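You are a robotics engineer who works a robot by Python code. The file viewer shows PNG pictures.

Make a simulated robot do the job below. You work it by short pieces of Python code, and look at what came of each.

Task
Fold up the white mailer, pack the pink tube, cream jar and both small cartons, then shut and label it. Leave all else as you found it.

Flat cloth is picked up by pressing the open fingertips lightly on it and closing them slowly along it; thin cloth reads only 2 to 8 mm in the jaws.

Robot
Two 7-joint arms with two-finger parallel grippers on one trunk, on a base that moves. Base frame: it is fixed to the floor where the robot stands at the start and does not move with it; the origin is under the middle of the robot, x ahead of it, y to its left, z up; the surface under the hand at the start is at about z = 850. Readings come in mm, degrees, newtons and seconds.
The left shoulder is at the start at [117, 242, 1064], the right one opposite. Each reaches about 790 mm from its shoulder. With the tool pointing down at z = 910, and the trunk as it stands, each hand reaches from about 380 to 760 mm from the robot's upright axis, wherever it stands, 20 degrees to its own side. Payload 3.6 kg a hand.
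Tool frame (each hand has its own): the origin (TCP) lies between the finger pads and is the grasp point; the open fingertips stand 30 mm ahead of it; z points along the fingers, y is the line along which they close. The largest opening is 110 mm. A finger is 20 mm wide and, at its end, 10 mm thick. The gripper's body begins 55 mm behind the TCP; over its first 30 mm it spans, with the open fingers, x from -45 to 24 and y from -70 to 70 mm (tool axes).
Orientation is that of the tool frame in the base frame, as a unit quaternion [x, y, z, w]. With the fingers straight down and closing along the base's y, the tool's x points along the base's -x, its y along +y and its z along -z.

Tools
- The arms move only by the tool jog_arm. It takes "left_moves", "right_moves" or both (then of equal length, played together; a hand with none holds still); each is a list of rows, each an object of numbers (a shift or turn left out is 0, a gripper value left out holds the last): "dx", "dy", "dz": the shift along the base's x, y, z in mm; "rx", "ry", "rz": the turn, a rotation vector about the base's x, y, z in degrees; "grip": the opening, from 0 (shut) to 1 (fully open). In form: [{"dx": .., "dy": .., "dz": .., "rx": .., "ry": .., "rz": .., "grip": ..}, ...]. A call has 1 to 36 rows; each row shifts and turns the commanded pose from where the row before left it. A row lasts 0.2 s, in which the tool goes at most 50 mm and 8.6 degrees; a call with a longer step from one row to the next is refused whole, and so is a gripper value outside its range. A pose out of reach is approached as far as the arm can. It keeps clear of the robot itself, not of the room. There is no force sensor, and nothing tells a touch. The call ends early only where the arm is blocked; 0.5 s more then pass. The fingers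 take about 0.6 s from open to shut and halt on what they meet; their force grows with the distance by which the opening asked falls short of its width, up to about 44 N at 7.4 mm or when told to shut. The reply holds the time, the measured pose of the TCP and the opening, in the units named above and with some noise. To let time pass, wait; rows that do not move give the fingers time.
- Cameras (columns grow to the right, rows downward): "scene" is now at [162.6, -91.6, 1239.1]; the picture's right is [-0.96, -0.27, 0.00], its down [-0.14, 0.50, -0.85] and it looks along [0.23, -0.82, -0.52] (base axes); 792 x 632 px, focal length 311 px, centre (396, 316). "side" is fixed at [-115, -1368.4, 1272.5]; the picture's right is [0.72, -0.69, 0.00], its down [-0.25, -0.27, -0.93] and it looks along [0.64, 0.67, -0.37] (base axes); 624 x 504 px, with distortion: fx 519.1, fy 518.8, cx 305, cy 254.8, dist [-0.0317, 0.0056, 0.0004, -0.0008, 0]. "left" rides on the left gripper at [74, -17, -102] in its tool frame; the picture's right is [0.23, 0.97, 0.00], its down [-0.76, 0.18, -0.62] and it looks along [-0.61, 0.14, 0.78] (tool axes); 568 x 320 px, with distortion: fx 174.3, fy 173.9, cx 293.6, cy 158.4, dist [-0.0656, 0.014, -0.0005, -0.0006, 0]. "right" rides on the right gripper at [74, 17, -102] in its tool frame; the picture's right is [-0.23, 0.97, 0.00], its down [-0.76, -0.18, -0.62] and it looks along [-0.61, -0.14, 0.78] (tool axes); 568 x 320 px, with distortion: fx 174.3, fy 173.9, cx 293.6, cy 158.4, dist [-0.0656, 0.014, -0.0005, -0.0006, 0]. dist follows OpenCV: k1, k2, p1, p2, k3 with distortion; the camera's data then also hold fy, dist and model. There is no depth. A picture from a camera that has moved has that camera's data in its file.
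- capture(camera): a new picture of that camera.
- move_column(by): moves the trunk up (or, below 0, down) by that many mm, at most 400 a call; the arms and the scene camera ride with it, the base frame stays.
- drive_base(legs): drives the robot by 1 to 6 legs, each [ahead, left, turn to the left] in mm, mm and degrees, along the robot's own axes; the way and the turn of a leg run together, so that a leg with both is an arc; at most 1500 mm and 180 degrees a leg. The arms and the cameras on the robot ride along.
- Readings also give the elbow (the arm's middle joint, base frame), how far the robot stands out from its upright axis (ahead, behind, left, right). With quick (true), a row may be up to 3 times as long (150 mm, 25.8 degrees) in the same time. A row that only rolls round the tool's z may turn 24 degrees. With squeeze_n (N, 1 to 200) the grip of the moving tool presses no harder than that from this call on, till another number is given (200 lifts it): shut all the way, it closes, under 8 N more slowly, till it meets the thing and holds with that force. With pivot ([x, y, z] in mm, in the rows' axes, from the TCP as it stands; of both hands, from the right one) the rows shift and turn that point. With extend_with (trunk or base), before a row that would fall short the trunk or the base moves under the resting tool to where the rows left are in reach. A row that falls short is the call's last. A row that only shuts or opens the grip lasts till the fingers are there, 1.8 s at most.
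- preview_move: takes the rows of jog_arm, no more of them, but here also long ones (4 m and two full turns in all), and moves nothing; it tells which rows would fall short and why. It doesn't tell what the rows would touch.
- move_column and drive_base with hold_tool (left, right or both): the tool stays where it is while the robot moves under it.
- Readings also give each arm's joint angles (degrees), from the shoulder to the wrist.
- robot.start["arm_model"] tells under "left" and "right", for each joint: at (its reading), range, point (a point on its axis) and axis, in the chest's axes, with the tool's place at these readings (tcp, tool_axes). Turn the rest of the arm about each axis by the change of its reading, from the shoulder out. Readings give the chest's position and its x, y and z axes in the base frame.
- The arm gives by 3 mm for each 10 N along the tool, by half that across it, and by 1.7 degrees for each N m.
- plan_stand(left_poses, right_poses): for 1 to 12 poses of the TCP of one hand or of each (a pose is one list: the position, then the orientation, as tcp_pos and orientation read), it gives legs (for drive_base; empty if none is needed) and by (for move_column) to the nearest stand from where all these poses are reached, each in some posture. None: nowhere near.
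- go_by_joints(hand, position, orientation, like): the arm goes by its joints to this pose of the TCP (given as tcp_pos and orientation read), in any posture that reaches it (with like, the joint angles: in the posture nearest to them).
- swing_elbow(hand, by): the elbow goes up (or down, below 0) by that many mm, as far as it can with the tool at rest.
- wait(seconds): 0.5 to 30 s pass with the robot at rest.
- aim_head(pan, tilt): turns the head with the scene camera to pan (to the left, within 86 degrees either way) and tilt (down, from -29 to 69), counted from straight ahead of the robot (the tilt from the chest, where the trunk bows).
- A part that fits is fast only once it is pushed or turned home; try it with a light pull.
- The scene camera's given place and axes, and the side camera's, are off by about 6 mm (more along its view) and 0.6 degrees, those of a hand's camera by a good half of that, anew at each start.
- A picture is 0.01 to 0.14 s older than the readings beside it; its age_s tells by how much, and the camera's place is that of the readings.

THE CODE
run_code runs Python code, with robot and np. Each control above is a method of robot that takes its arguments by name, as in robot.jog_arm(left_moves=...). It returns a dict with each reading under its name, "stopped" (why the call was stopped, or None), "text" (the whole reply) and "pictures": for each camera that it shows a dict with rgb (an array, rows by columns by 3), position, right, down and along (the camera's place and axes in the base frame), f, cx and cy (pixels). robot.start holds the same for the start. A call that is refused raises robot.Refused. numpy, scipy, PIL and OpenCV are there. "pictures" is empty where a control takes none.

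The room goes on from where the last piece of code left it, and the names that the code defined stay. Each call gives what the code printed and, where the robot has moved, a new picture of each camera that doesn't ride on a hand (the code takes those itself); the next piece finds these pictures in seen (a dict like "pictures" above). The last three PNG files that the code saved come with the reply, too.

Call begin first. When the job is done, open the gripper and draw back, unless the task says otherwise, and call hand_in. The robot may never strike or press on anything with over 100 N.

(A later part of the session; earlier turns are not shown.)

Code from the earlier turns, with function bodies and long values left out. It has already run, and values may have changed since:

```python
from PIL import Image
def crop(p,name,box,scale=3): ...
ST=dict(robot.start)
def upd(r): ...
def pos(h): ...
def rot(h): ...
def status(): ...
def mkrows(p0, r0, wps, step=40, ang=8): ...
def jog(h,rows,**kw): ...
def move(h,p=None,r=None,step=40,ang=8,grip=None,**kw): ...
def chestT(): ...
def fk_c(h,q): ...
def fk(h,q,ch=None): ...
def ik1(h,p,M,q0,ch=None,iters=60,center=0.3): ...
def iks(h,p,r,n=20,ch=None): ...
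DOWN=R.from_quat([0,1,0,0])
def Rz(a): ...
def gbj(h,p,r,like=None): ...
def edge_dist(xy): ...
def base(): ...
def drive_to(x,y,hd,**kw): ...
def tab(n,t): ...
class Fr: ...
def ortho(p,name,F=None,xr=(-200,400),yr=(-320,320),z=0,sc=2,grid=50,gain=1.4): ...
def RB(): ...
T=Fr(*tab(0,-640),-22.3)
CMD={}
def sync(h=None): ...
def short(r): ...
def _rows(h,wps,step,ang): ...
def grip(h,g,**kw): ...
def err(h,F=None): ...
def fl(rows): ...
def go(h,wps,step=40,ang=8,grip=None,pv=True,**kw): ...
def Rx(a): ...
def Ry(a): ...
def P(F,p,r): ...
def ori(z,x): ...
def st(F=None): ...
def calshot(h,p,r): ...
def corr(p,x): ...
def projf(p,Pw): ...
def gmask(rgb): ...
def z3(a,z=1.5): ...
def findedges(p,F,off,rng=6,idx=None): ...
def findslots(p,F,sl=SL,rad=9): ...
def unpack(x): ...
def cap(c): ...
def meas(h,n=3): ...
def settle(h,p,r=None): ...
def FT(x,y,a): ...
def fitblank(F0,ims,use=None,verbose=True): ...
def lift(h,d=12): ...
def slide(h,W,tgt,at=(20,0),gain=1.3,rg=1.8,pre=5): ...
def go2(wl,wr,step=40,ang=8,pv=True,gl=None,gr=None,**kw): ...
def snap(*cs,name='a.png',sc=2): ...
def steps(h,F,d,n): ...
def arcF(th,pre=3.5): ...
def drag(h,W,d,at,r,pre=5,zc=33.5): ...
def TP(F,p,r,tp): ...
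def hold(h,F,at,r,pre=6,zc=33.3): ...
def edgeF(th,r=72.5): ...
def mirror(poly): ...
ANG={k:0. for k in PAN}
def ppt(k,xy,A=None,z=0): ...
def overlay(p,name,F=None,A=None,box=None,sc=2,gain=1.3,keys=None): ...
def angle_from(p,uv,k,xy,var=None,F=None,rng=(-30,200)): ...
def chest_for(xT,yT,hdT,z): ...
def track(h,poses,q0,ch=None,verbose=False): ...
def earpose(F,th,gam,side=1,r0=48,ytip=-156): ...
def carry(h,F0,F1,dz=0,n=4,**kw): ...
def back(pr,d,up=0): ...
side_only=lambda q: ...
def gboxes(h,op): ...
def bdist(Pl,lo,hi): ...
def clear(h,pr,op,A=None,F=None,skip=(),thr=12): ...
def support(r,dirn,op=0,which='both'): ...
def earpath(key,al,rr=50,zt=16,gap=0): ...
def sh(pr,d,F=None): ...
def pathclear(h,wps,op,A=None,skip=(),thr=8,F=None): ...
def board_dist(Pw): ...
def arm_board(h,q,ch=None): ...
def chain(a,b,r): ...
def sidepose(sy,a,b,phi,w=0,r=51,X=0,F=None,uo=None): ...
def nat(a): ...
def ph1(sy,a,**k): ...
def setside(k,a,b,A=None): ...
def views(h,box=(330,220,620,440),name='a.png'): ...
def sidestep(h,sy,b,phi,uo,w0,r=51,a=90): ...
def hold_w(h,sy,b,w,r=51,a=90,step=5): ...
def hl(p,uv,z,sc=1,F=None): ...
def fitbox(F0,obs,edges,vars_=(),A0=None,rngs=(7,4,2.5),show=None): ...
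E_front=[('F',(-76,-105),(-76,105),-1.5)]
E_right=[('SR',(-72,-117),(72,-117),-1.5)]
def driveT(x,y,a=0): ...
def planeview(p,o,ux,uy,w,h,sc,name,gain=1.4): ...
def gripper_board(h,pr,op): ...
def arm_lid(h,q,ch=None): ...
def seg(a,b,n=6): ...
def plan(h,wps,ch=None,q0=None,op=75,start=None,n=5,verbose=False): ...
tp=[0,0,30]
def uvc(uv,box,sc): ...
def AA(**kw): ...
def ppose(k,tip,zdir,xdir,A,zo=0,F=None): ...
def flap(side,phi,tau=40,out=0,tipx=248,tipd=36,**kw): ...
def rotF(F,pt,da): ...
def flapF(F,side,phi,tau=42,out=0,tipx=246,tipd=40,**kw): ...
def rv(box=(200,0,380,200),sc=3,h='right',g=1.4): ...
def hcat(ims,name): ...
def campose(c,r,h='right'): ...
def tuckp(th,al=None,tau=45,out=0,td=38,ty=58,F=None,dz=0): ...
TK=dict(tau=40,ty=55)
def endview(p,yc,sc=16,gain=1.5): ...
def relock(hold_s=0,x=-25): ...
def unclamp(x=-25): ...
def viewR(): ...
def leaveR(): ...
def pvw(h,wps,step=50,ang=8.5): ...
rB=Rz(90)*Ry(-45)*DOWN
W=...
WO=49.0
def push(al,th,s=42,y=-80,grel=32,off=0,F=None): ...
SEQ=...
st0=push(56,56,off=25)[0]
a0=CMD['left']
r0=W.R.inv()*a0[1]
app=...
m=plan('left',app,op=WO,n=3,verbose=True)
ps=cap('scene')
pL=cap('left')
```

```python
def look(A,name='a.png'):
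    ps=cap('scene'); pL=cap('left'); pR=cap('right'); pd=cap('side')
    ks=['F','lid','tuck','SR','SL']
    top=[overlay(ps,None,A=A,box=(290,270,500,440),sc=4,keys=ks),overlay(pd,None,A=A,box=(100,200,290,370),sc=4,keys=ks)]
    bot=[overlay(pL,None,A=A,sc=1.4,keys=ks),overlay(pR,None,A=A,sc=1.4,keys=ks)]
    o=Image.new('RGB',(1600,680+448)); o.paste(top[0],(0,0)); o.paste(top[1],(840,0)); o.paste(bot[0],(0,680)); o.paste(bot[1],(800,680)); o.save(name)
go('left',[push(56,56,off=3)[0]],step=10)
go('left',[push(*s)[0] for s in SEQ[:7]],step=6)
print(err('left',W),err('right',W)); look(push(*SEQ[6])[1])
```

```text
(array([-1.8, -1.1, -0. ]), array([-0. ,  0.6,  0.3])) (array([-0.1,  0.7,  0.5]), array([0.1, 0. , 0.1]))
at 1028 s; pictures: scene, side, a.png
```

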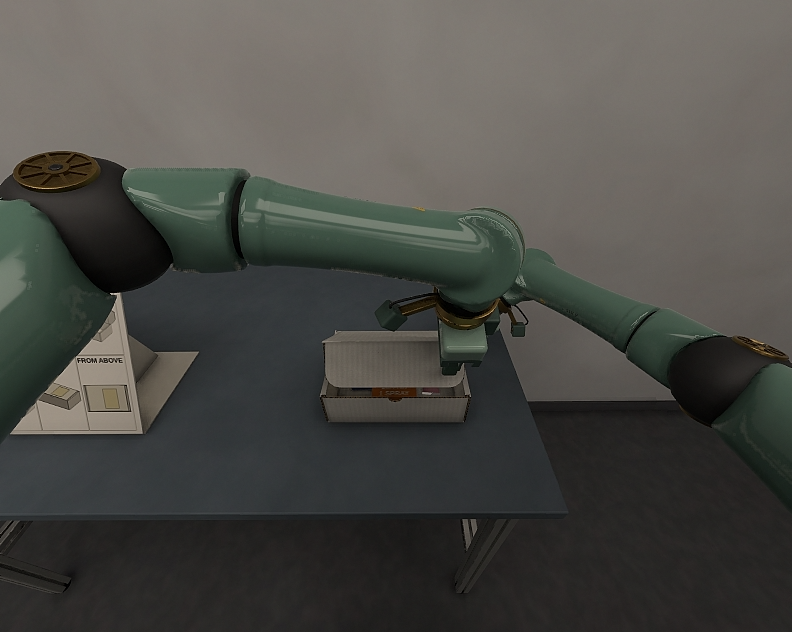

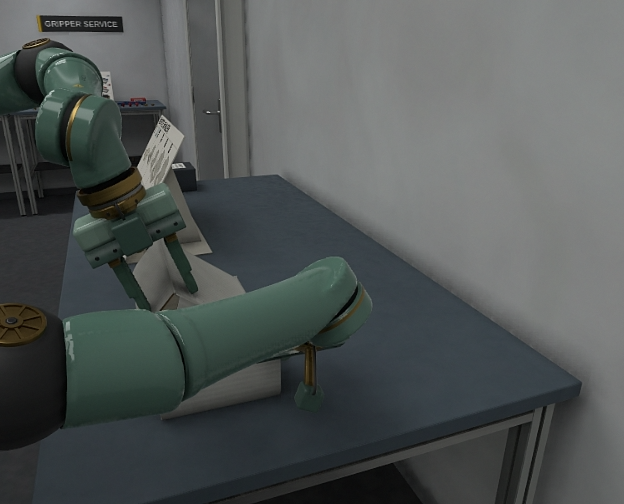

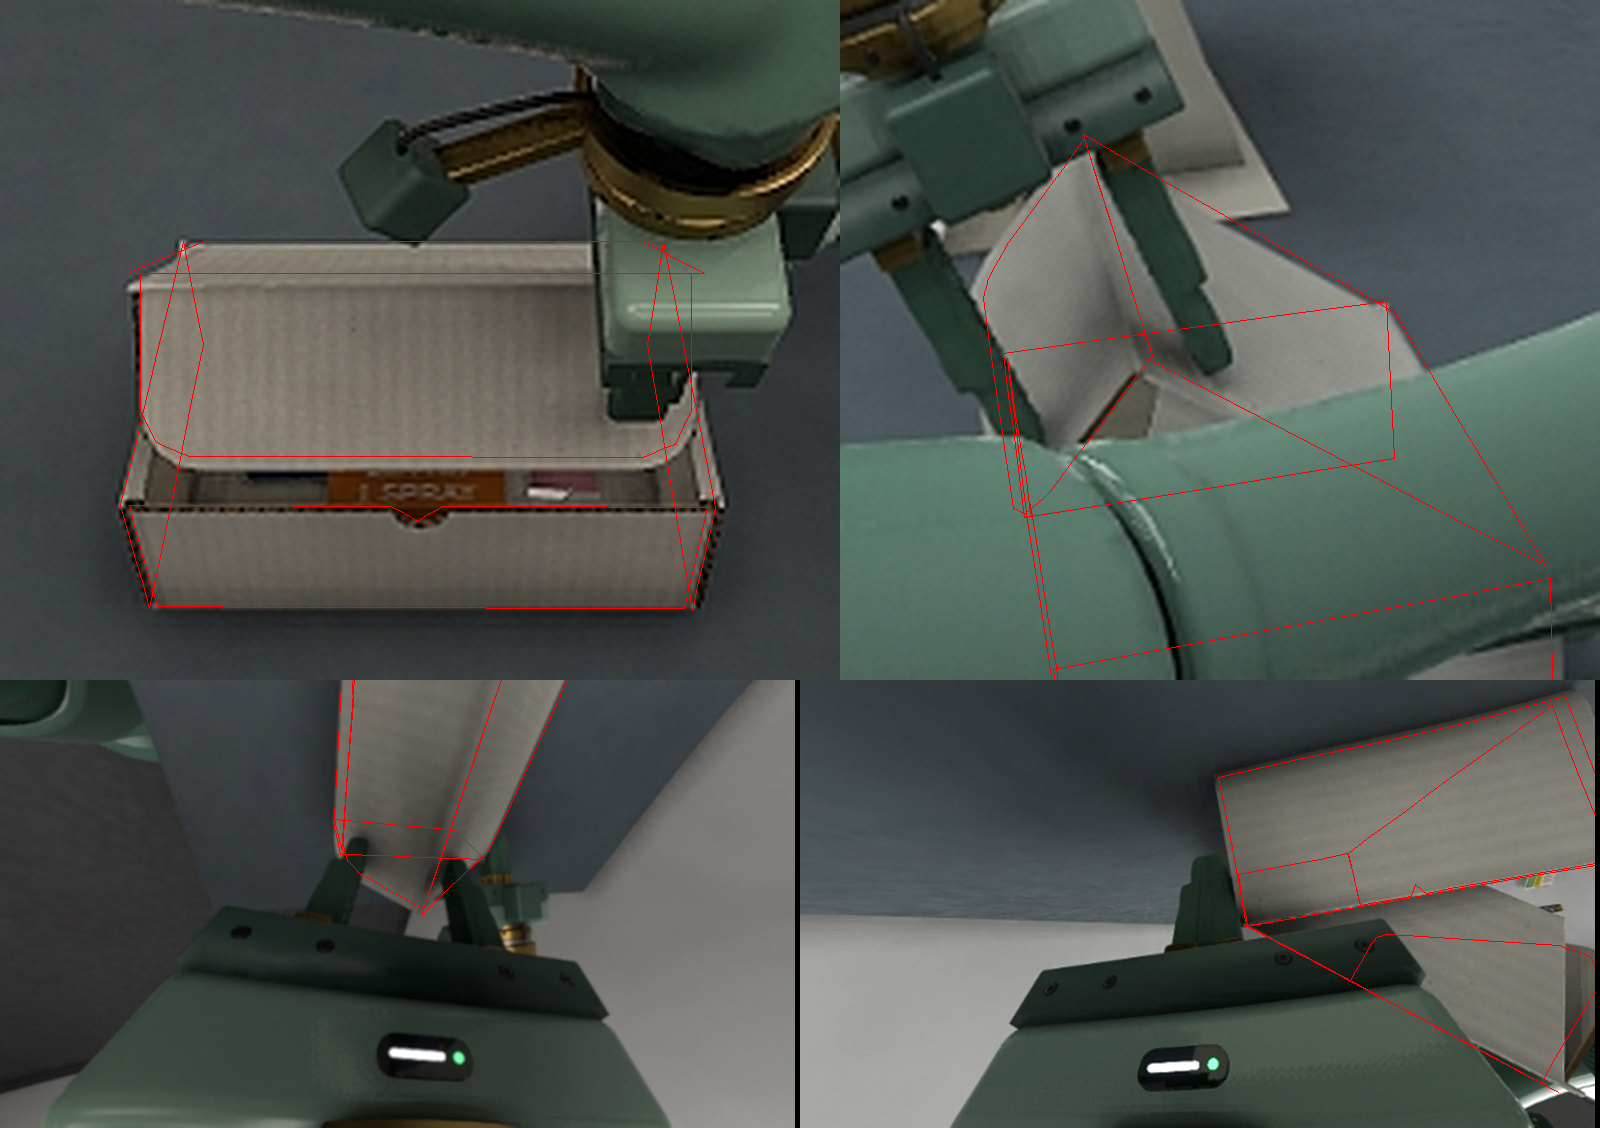

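```python
go('left',[push(*s)[0] for s in [(37,94),(36,100),(35,104),(34,107)]],step=5)
print(err('left',W),err('right',W))
ps=cap('scene'); pd=cap('side'); pL=cap('left'); pR=cap('right')
E_t=[('tuck',(365,-55),(365,80),0),('tuck',(302,102),(345,102),0),('lid',(160,107),(290,107),0)]
W3,aa=fitbox(W,[ps,pd],[E_front+E_t,E_t[1:]],['lid','tuck'],A0=push(32,104)[1])
A=AA(**aa); print(180-ANG['B']-aa['lid'],ppt('tuck',(365,0),A,-1.35),W.l(W3.o)); look(A)
```

```text
(array([-1.6, -1.1, -0.3]), array([ 0.2,  0.5, -0. ])) (array([-0. ,  0.7,  0.5]), array([0.1, 0. , 0.1]))
box at T [203.1  -7.7] -1.1 {'lid': np.float64(60.1), 'tuck': np.float64(103.2)} [55, 10] med 0.21
31.613965135473805 [[-70.55838469   0.          87.65335201]] [ 1.18249695 -0.00450252  0.        ]
at 1030 s; pictures: scene, side, a.png
```

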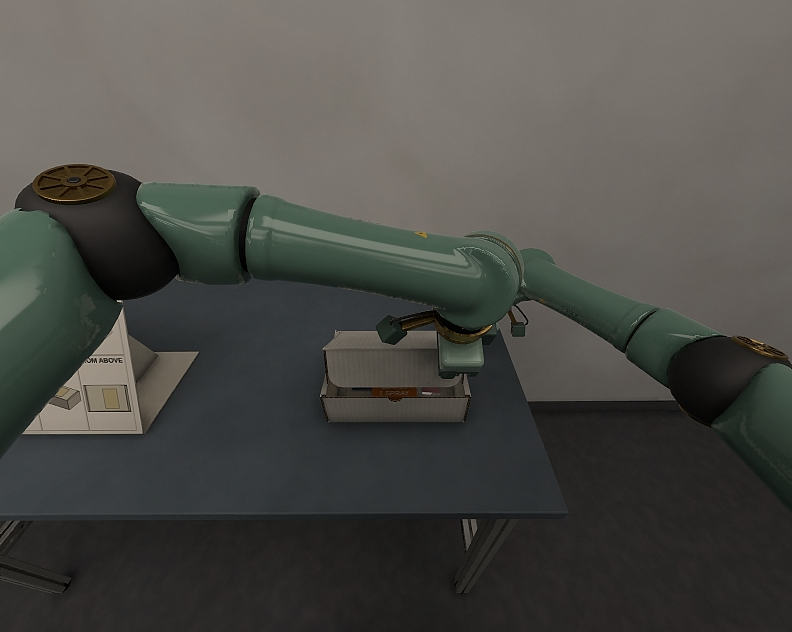

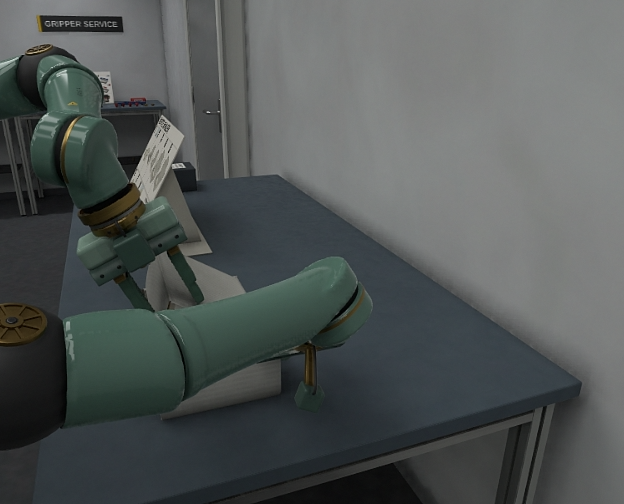

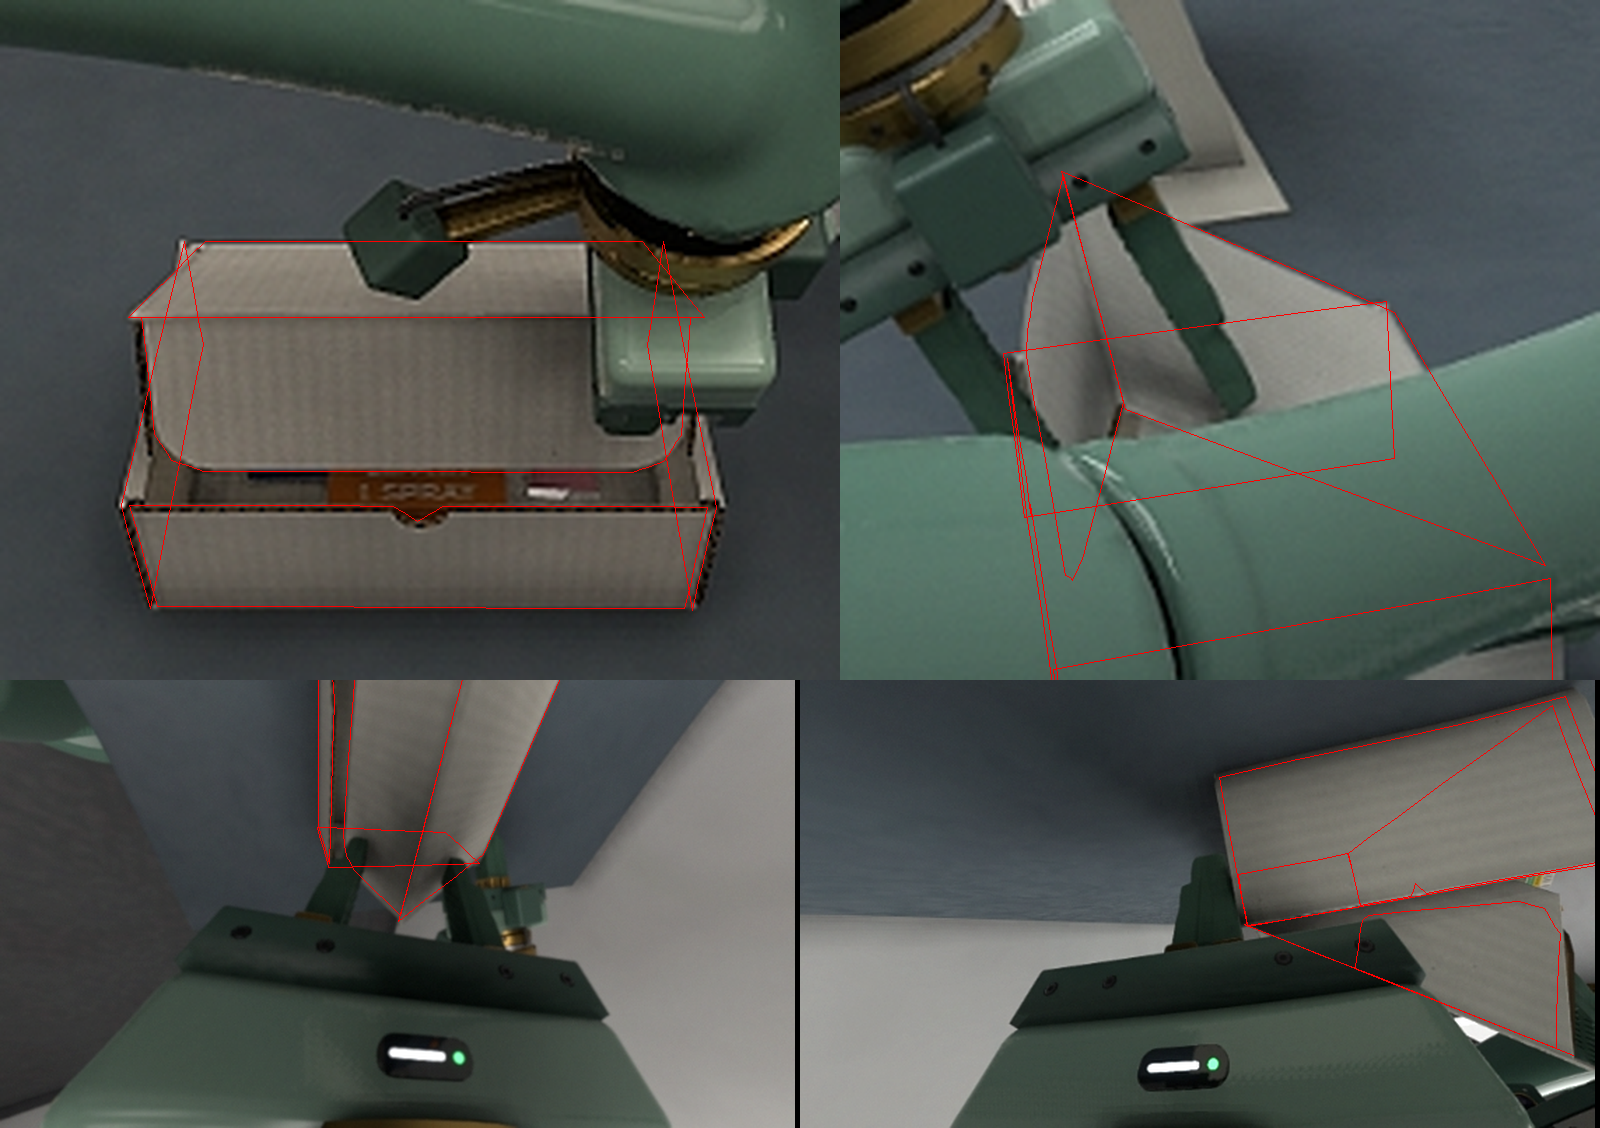

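```python
go('left',[push(*s)[0] for s in [(31,108),(28,108),(26,108)]],step=4)
print(err('left',W),err('right',W))
look(push(23.6,104)[1])
```

```text
(array([-3.1, -2.2,  0. ]), array([-0. ,  0.3,  0.2])) (array([ 0.5,  1.5, -1.2]), array([0.2, 0.1, 0.1]))
at 1031 s; pictures: scene, side, a.png
```

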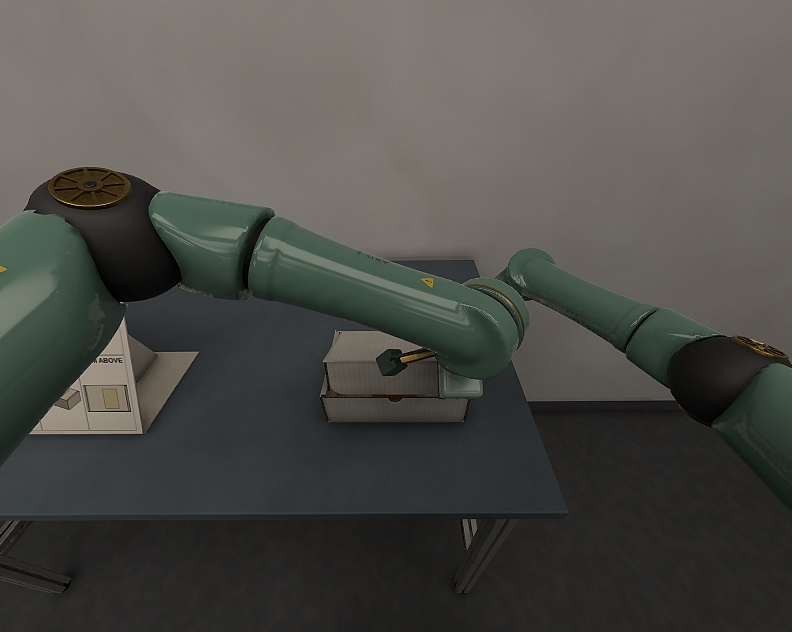

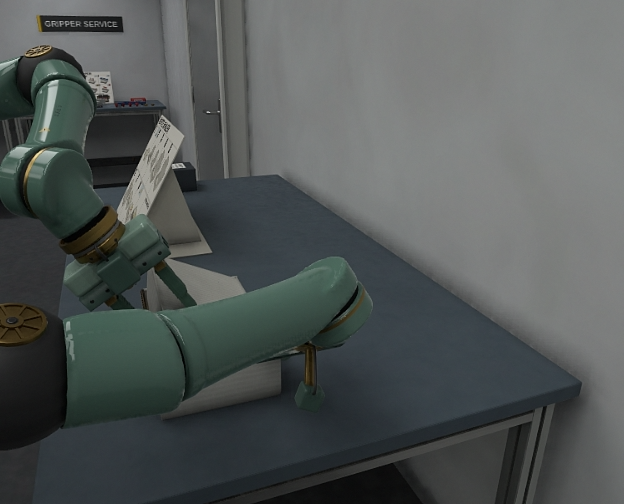

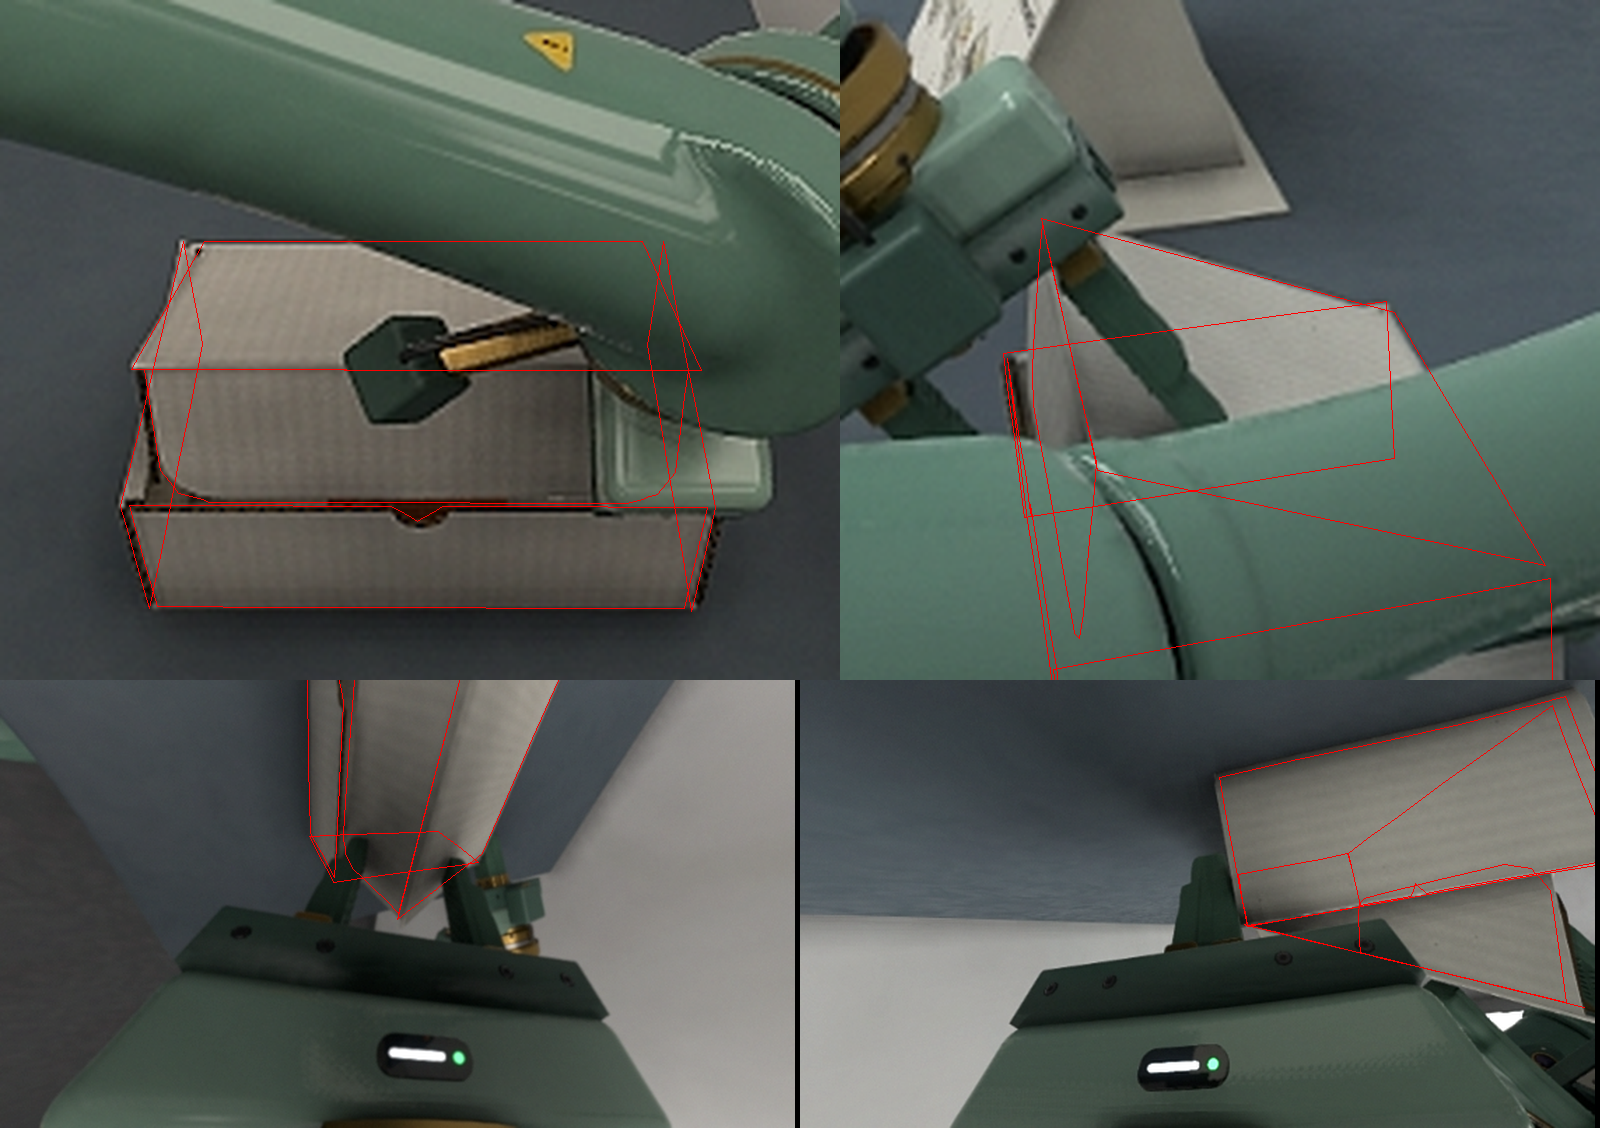

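```python
def lidp(al,g,rup=110,y=-80,off=0):
    A=AA(tuck=min(104,88+al*0.65),lid=180-ANG['B']-al); g=np.radians(g)
    c=ppt('lid',(149+rup,y),A,-1.35-off)[0]
    return TP(W,c,ori([np.cos(g),0,-np.sin(g)],[0,1,0]),[0,WO/2,30]),A
print(W.l(push(22,108)[0][0]),W.l(lidp(22,54)[0][0]))
go('left',[push(*s)[0] for s in [(24,108),(22,107)]],step=4)
S2=[(20,60),(18.5,68),(17,76),(15,84),(12,90)]
for s in S2: print(s,clear('left',lidp(*s)[0],WO,lidp(*s)[1],thr=6))
go('left',[lidp(*s)[0] for s in S2],step=8,ang=4)
print(err('left',W),err('right',W)); look(lidp(12,90)[1])
```

```text
[-61.07651077 -80.         126.47525832] [-60.70315476 -80.         126.49394749]
(20, 60) [('lid', 'tipA', 1), ('tuck', 'tipB', 2)]
(18.5, 68) [('lid', 'tipA', 1), ('tuck', 'tipB', 5)]
(17, 76) [('lid', 'tipA', 1)]
(15, 84) [('lid', 'tipA', 1)]
(12, 90) [('lid', 'tipA', 1)]
(array([-1.2, -2.2,  0.4]), array([-0.2,  0.3,  0.1])) (array([ 0.4,  1.7, -1.4]), array([0.1, 0. , 0.1]))
at 1035 s; pictures: scene, side, a.png
```

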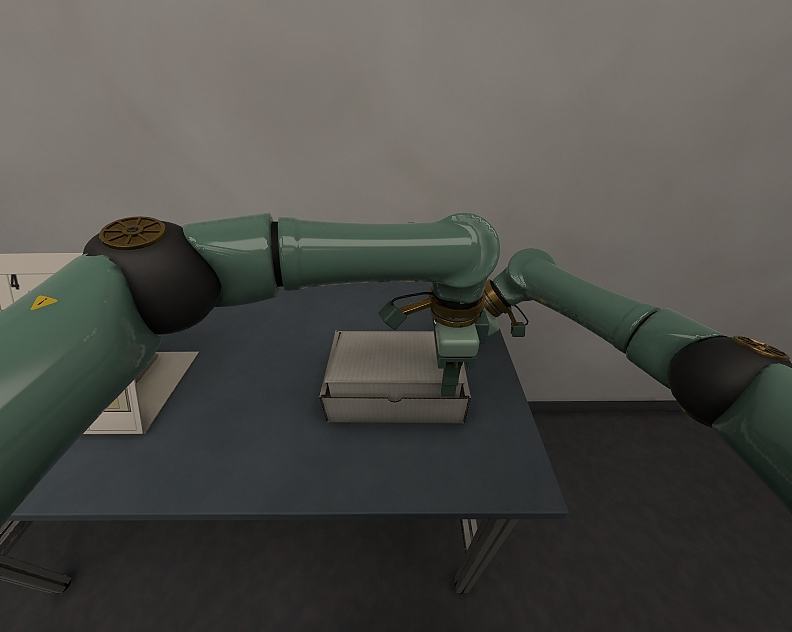

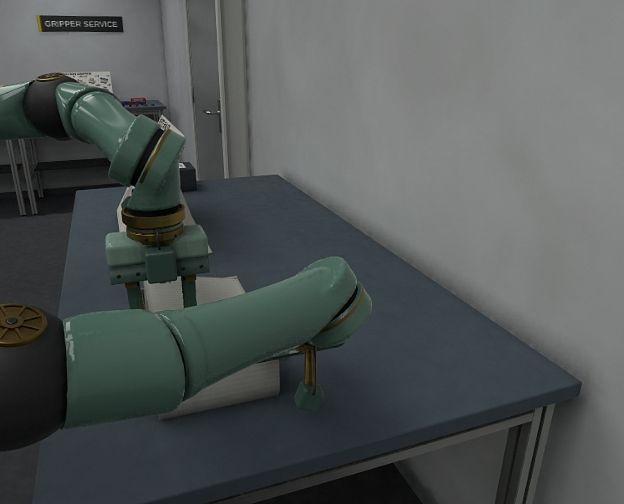

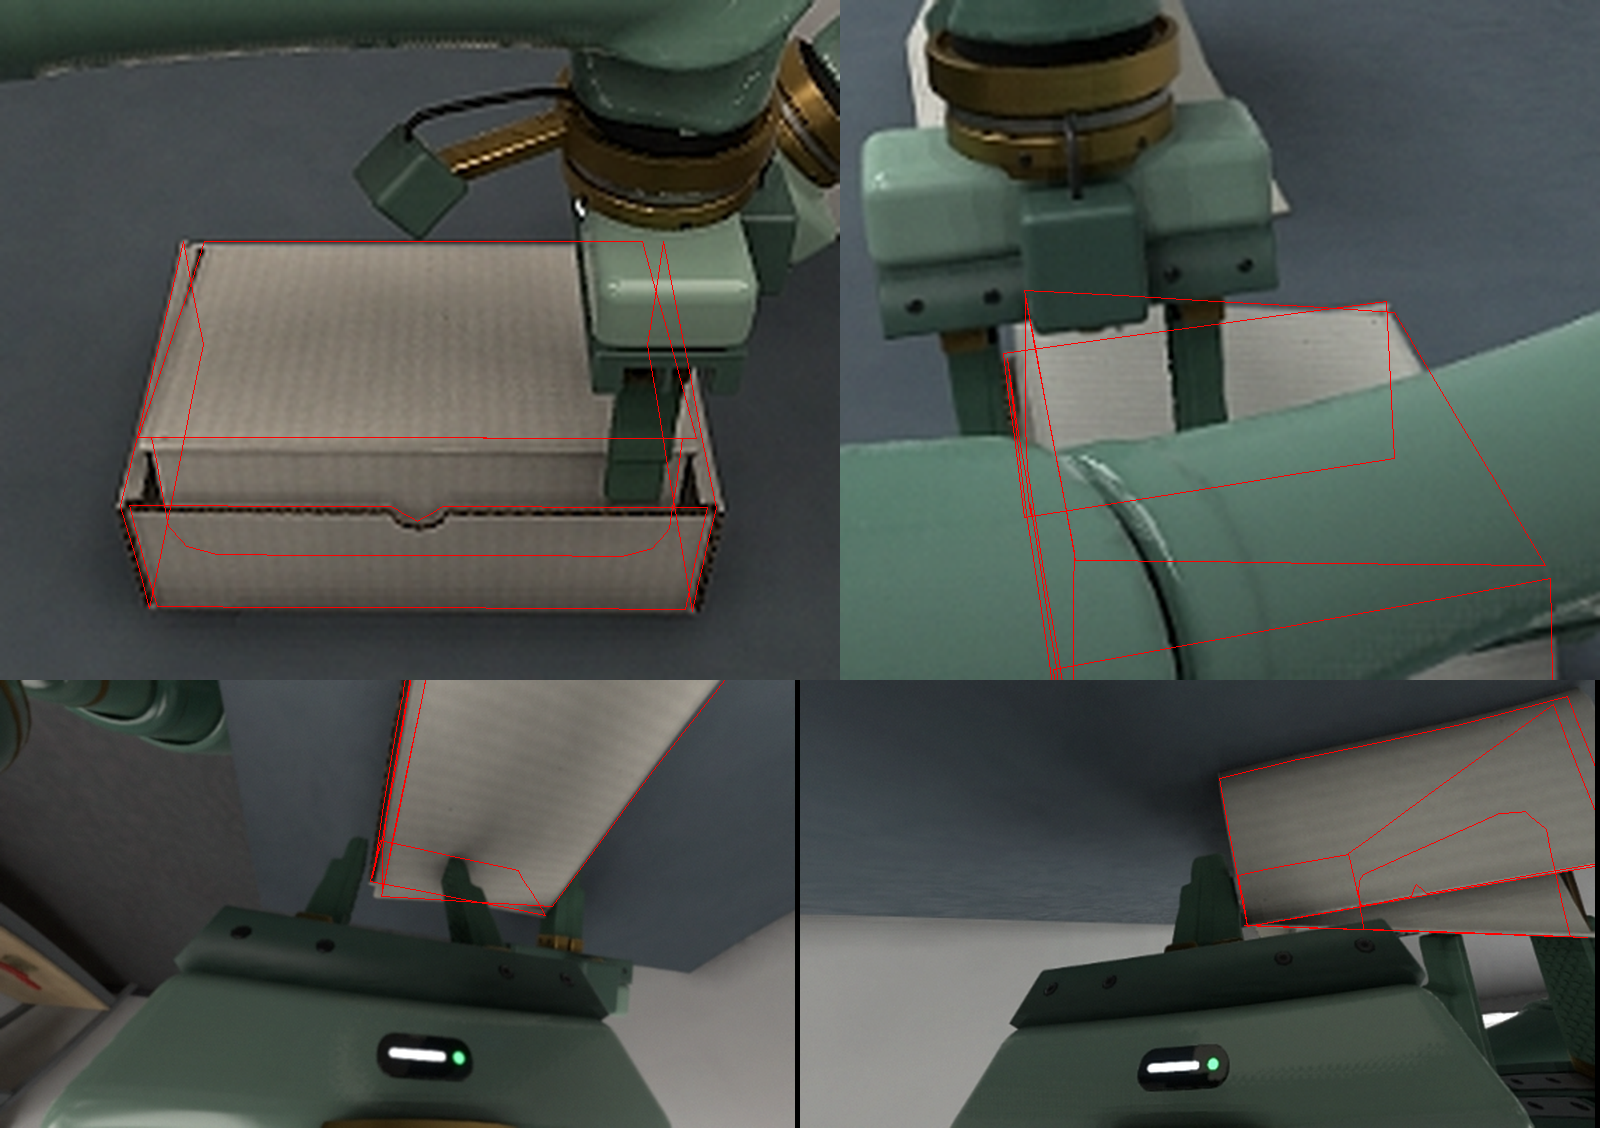

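```python
for s in [(8,93),(5,95),(3,95),(1.5,95),(0,95)]:
    go('left',[lidp(*s)[0]],step=4); print(s,err('left',W))
look(lidp(0,95)[1])
```

```text
(8, 93) (array([-1.9, -1.6,  0.7]), array([-0.3,  0.1,  0.3]))
(5, 95) (array([-1.5, -0.4,  0.4]), array([-0.2, -0.1,  0.2]))
(3, 95) (array([-0.6, -3.2,  0.6]), array([-0.2, -0.1,  0.2]))
(1.5, 95) (array([-0.7, -2.4, -1.5]), array([-0.2, -0.1,  0.2]))
(0, 95) (array([-0.7, -2.1, -0.3]), array([-0.2, -0.1,  0.2]))
at 1038 s; pictures: scene, side, a.png
```

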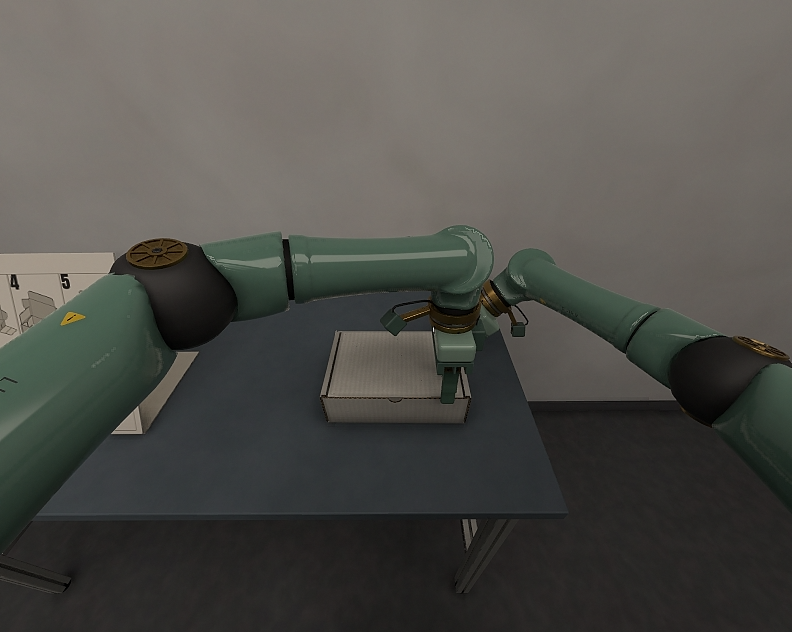

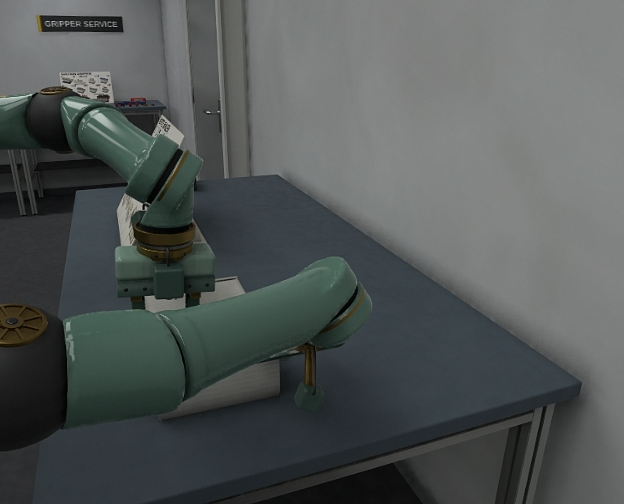

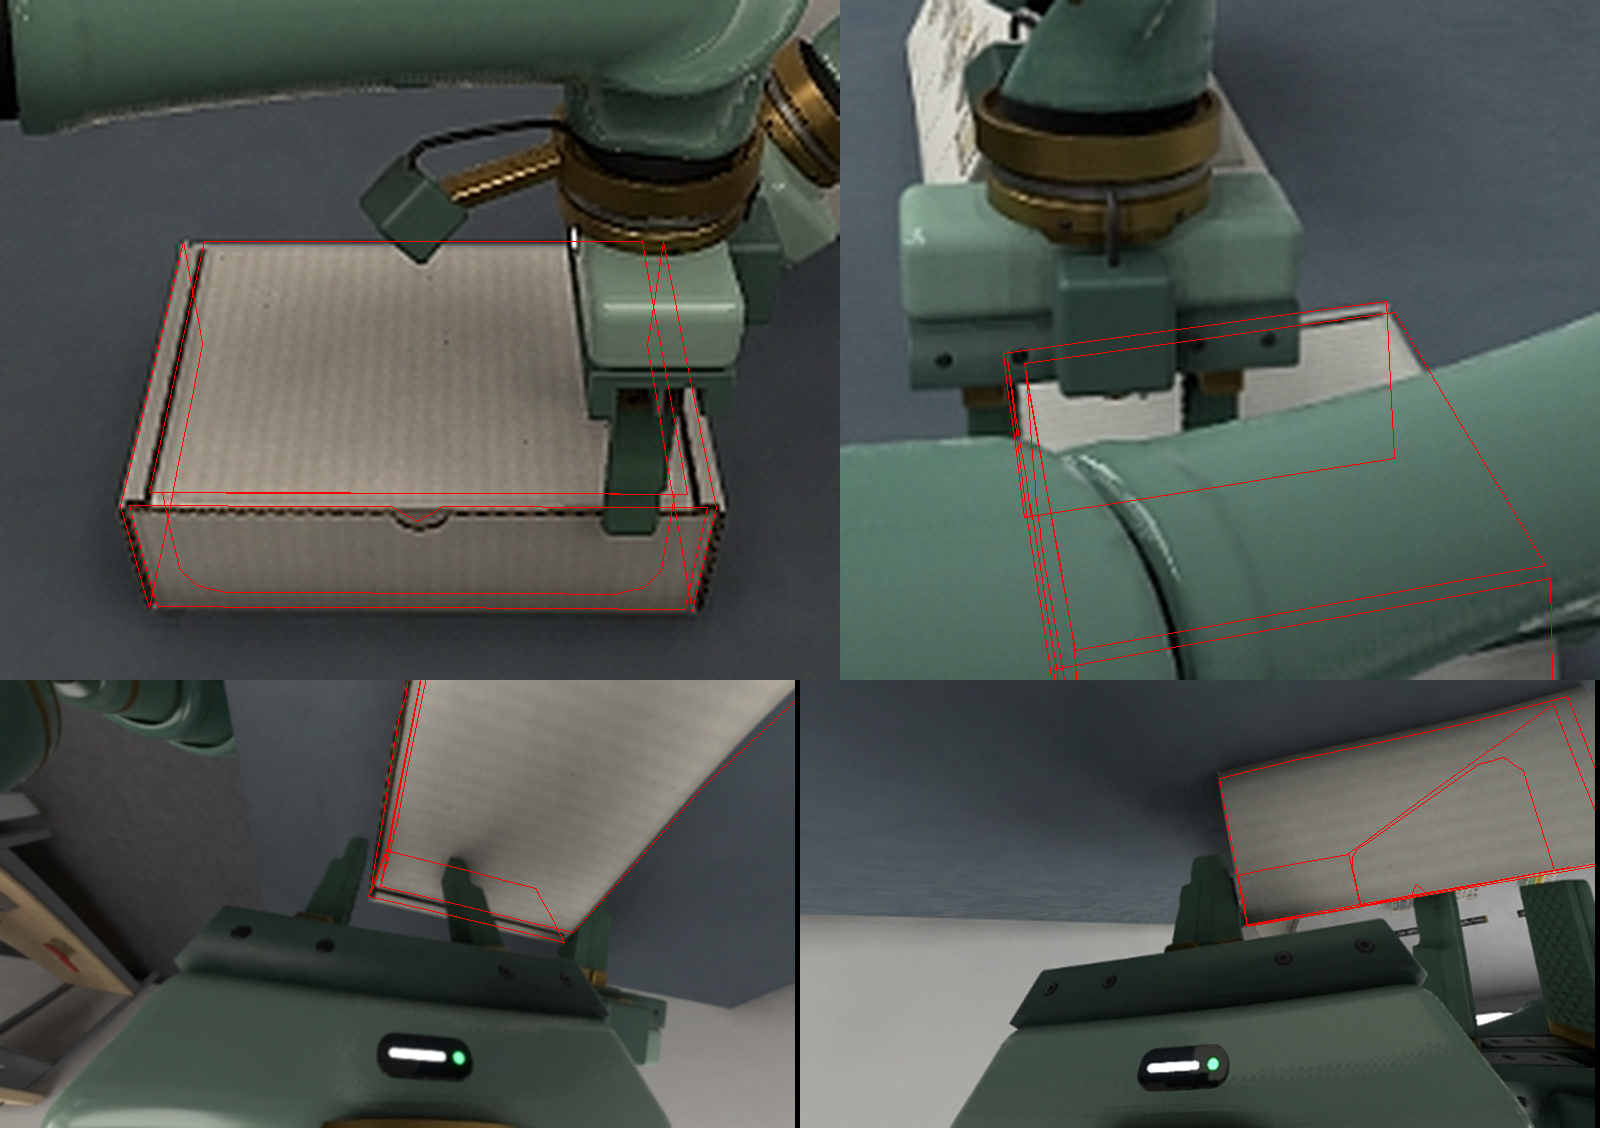

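```python
go('left',[lidp(-1,95)[0]],step=4); print(err('left',W))
upd(robot.wait(seconds=2))
go('left',[lidp(0,95,off=6)[0]],step=3); go('left',[lidp(0,92,off=50)[0]],step=20)
go('right',[TP(W,[104,-79,38],rB,tp),TP(W,[106,-150,70],rB,tp),TP(W,[40,-225,130],Rz(75)*Ry(-40)*DOWN,tp)],step=25)
go('left',[TP(W,[-60,120,200],Rz(-60)*Ry(-20)*DOWN,tp),TP(W,[-110,300,200],Rz(-30)*Ry(-20)*DOWN,tp)])
go('right',[TP(W,[-130,-330,200],Rz(40)*Ry(-30)*DOWN,tp)])
upd(robot.wait(seconds=10))
ps=cap('scene'); pd=cap('side')
crop(ps,'a.png',(290,300,500,440),6); crop(pd,'b.png',(120,260,300,430),6)
```

```text
(array([-1.8, -1.2,  0.8]), array([-0.3, -0.2,  0.3]))
at 1059 s; pictures: scene, side, a.png, b.png
```

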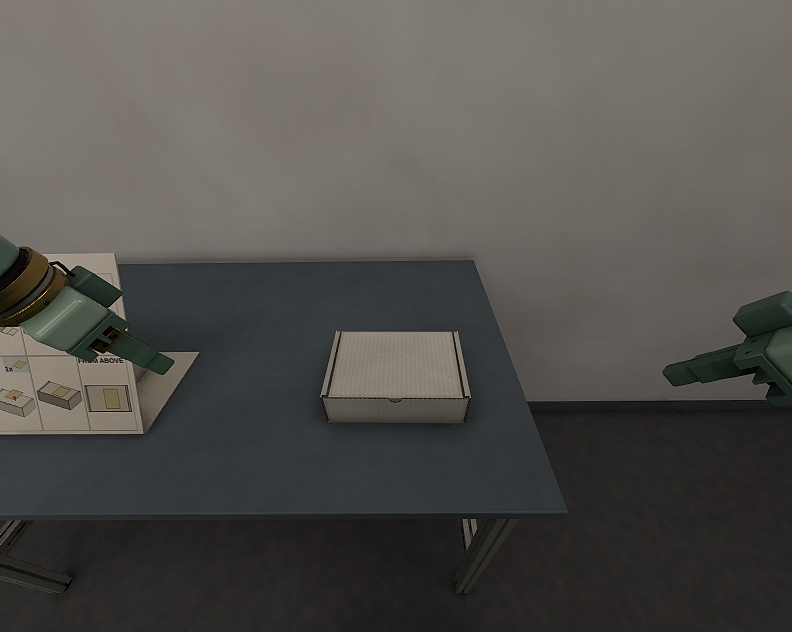

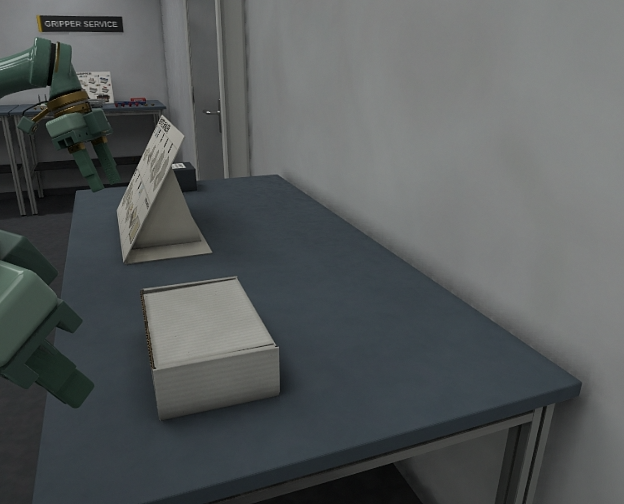

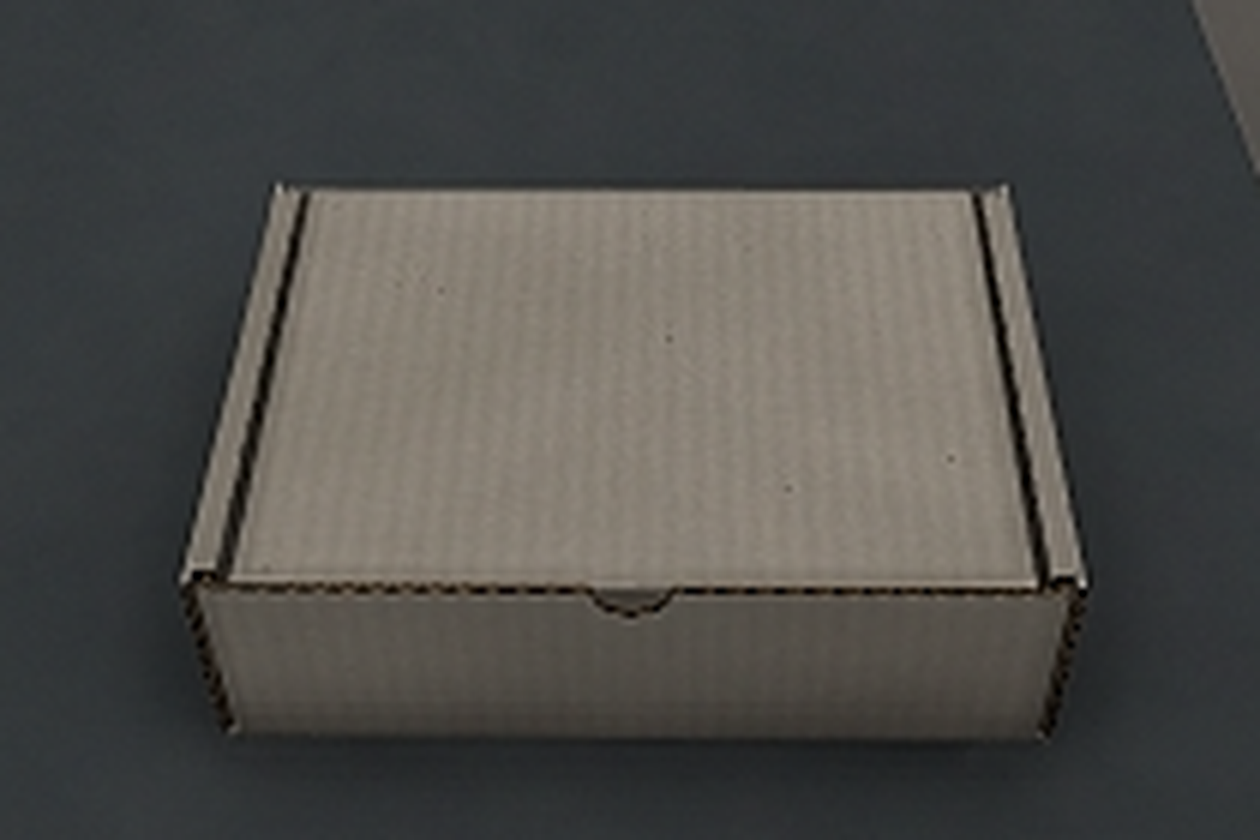

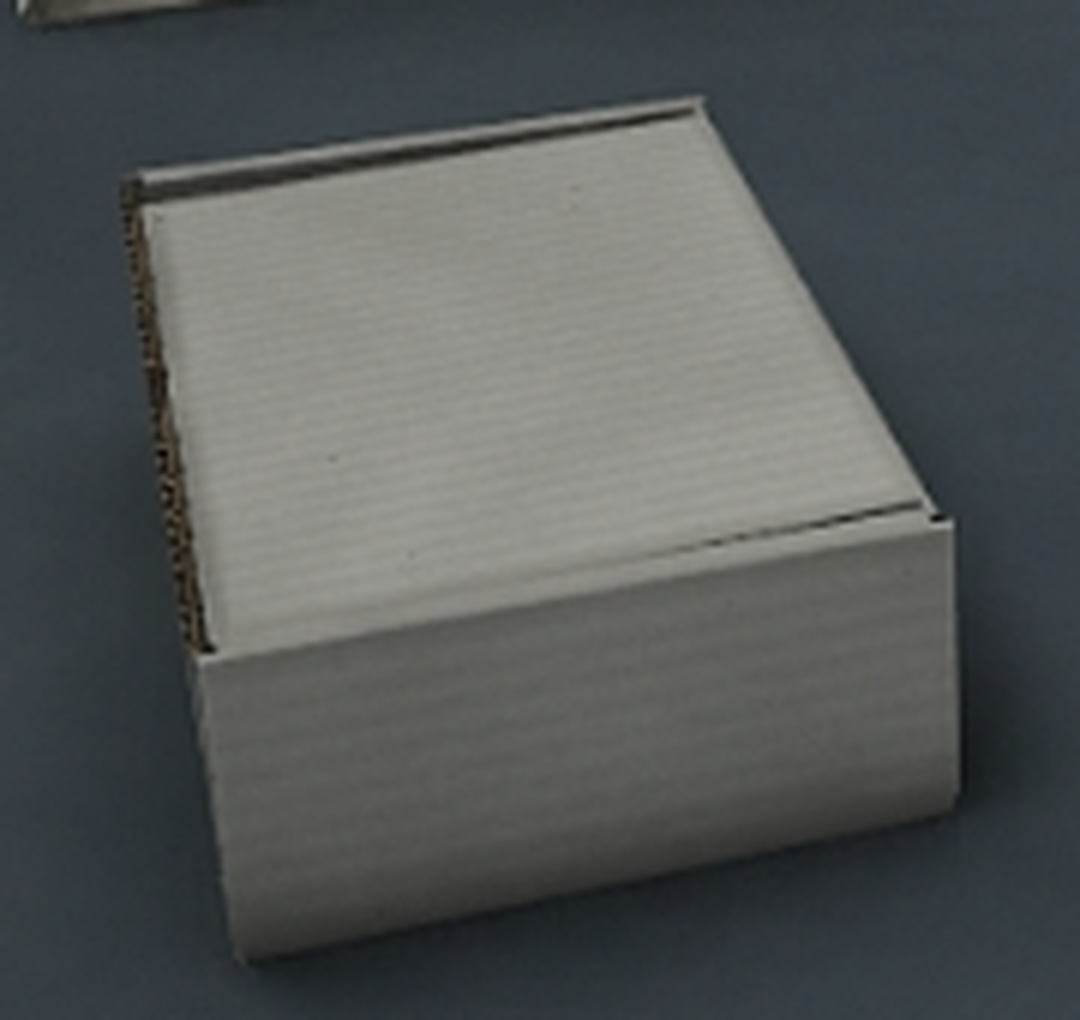

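```python
ANG.update(B=89.0,lid=92.2,tuck=88,DL=90,DR=90)
E_top=[('SL',(-60,191),(60,191),-1.35),('SR',(-60,-191),(60,-191),-1.35),('lid',(149,-95),(149,95),-1.35)]
W,aa=fitbox(W,[cap('scene'),cap('side')],[E_front+E_top,E_right+E_top[:1]+E_top[2:]],[],A0=AA()); WBOX=W
ortho(cap('scene'),'a.png',W,xr=(-110,110),yr=(-150,150),z=75,sc=4,grid=25)
def labr(tilt,yaw=0): return Rz(yaw)*ori([np.cos(np.radians(tilt)),0,-np.sin(np.radians(tilt))],[0,1,0])
for x,y in [(-450,860),(-500,860),(-480,940),(-480,780)]:
    ch=chest_for(x,y,0,1175)
    ps_=[TP(T,[xx,1057,zz],labr(8),tp) for xx,zz in ((150,130),(200,75),(251,73),(200,80),(130,110))]
    m,qs=track('left',ps_,[40,35,-40,110,20,-40,-30],ch); print(x,y,round(m),qs[0].round(),qs[2].round(),T.l(fk('left',qs[2],ch)[2][3]).round())
```

```text
box at T [199.9  -9.7] -1.81 {} [70, 39] med 0.48
-450 860 21 [ 25.  29. -32. 122.  -5. -65. -21.] [ 37.  23. -36.  92. -16. -46. -17.] [-212. 1207.   72.]
-500 860 31 [ 33.  27. -33. 111.  -4. -60. -22.] [ 45.  19. -38.  78. -19. -39. -16.] [-225. 1188.   91.]
-480 940 31 [ 35.  18. -42. 111. -10. -71. -16.] [ 47.  14. -47.  79. -21. -51.  -6.] [-194. 1236.   91.]
-480 780 27 [ 26.  39. -26. 116.   1. -53. -22.] [ 39.  29. -32.  84. -12. -33. -23.] [-238. 1159.   91.]
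at 1059 s; pictures: a.png
```

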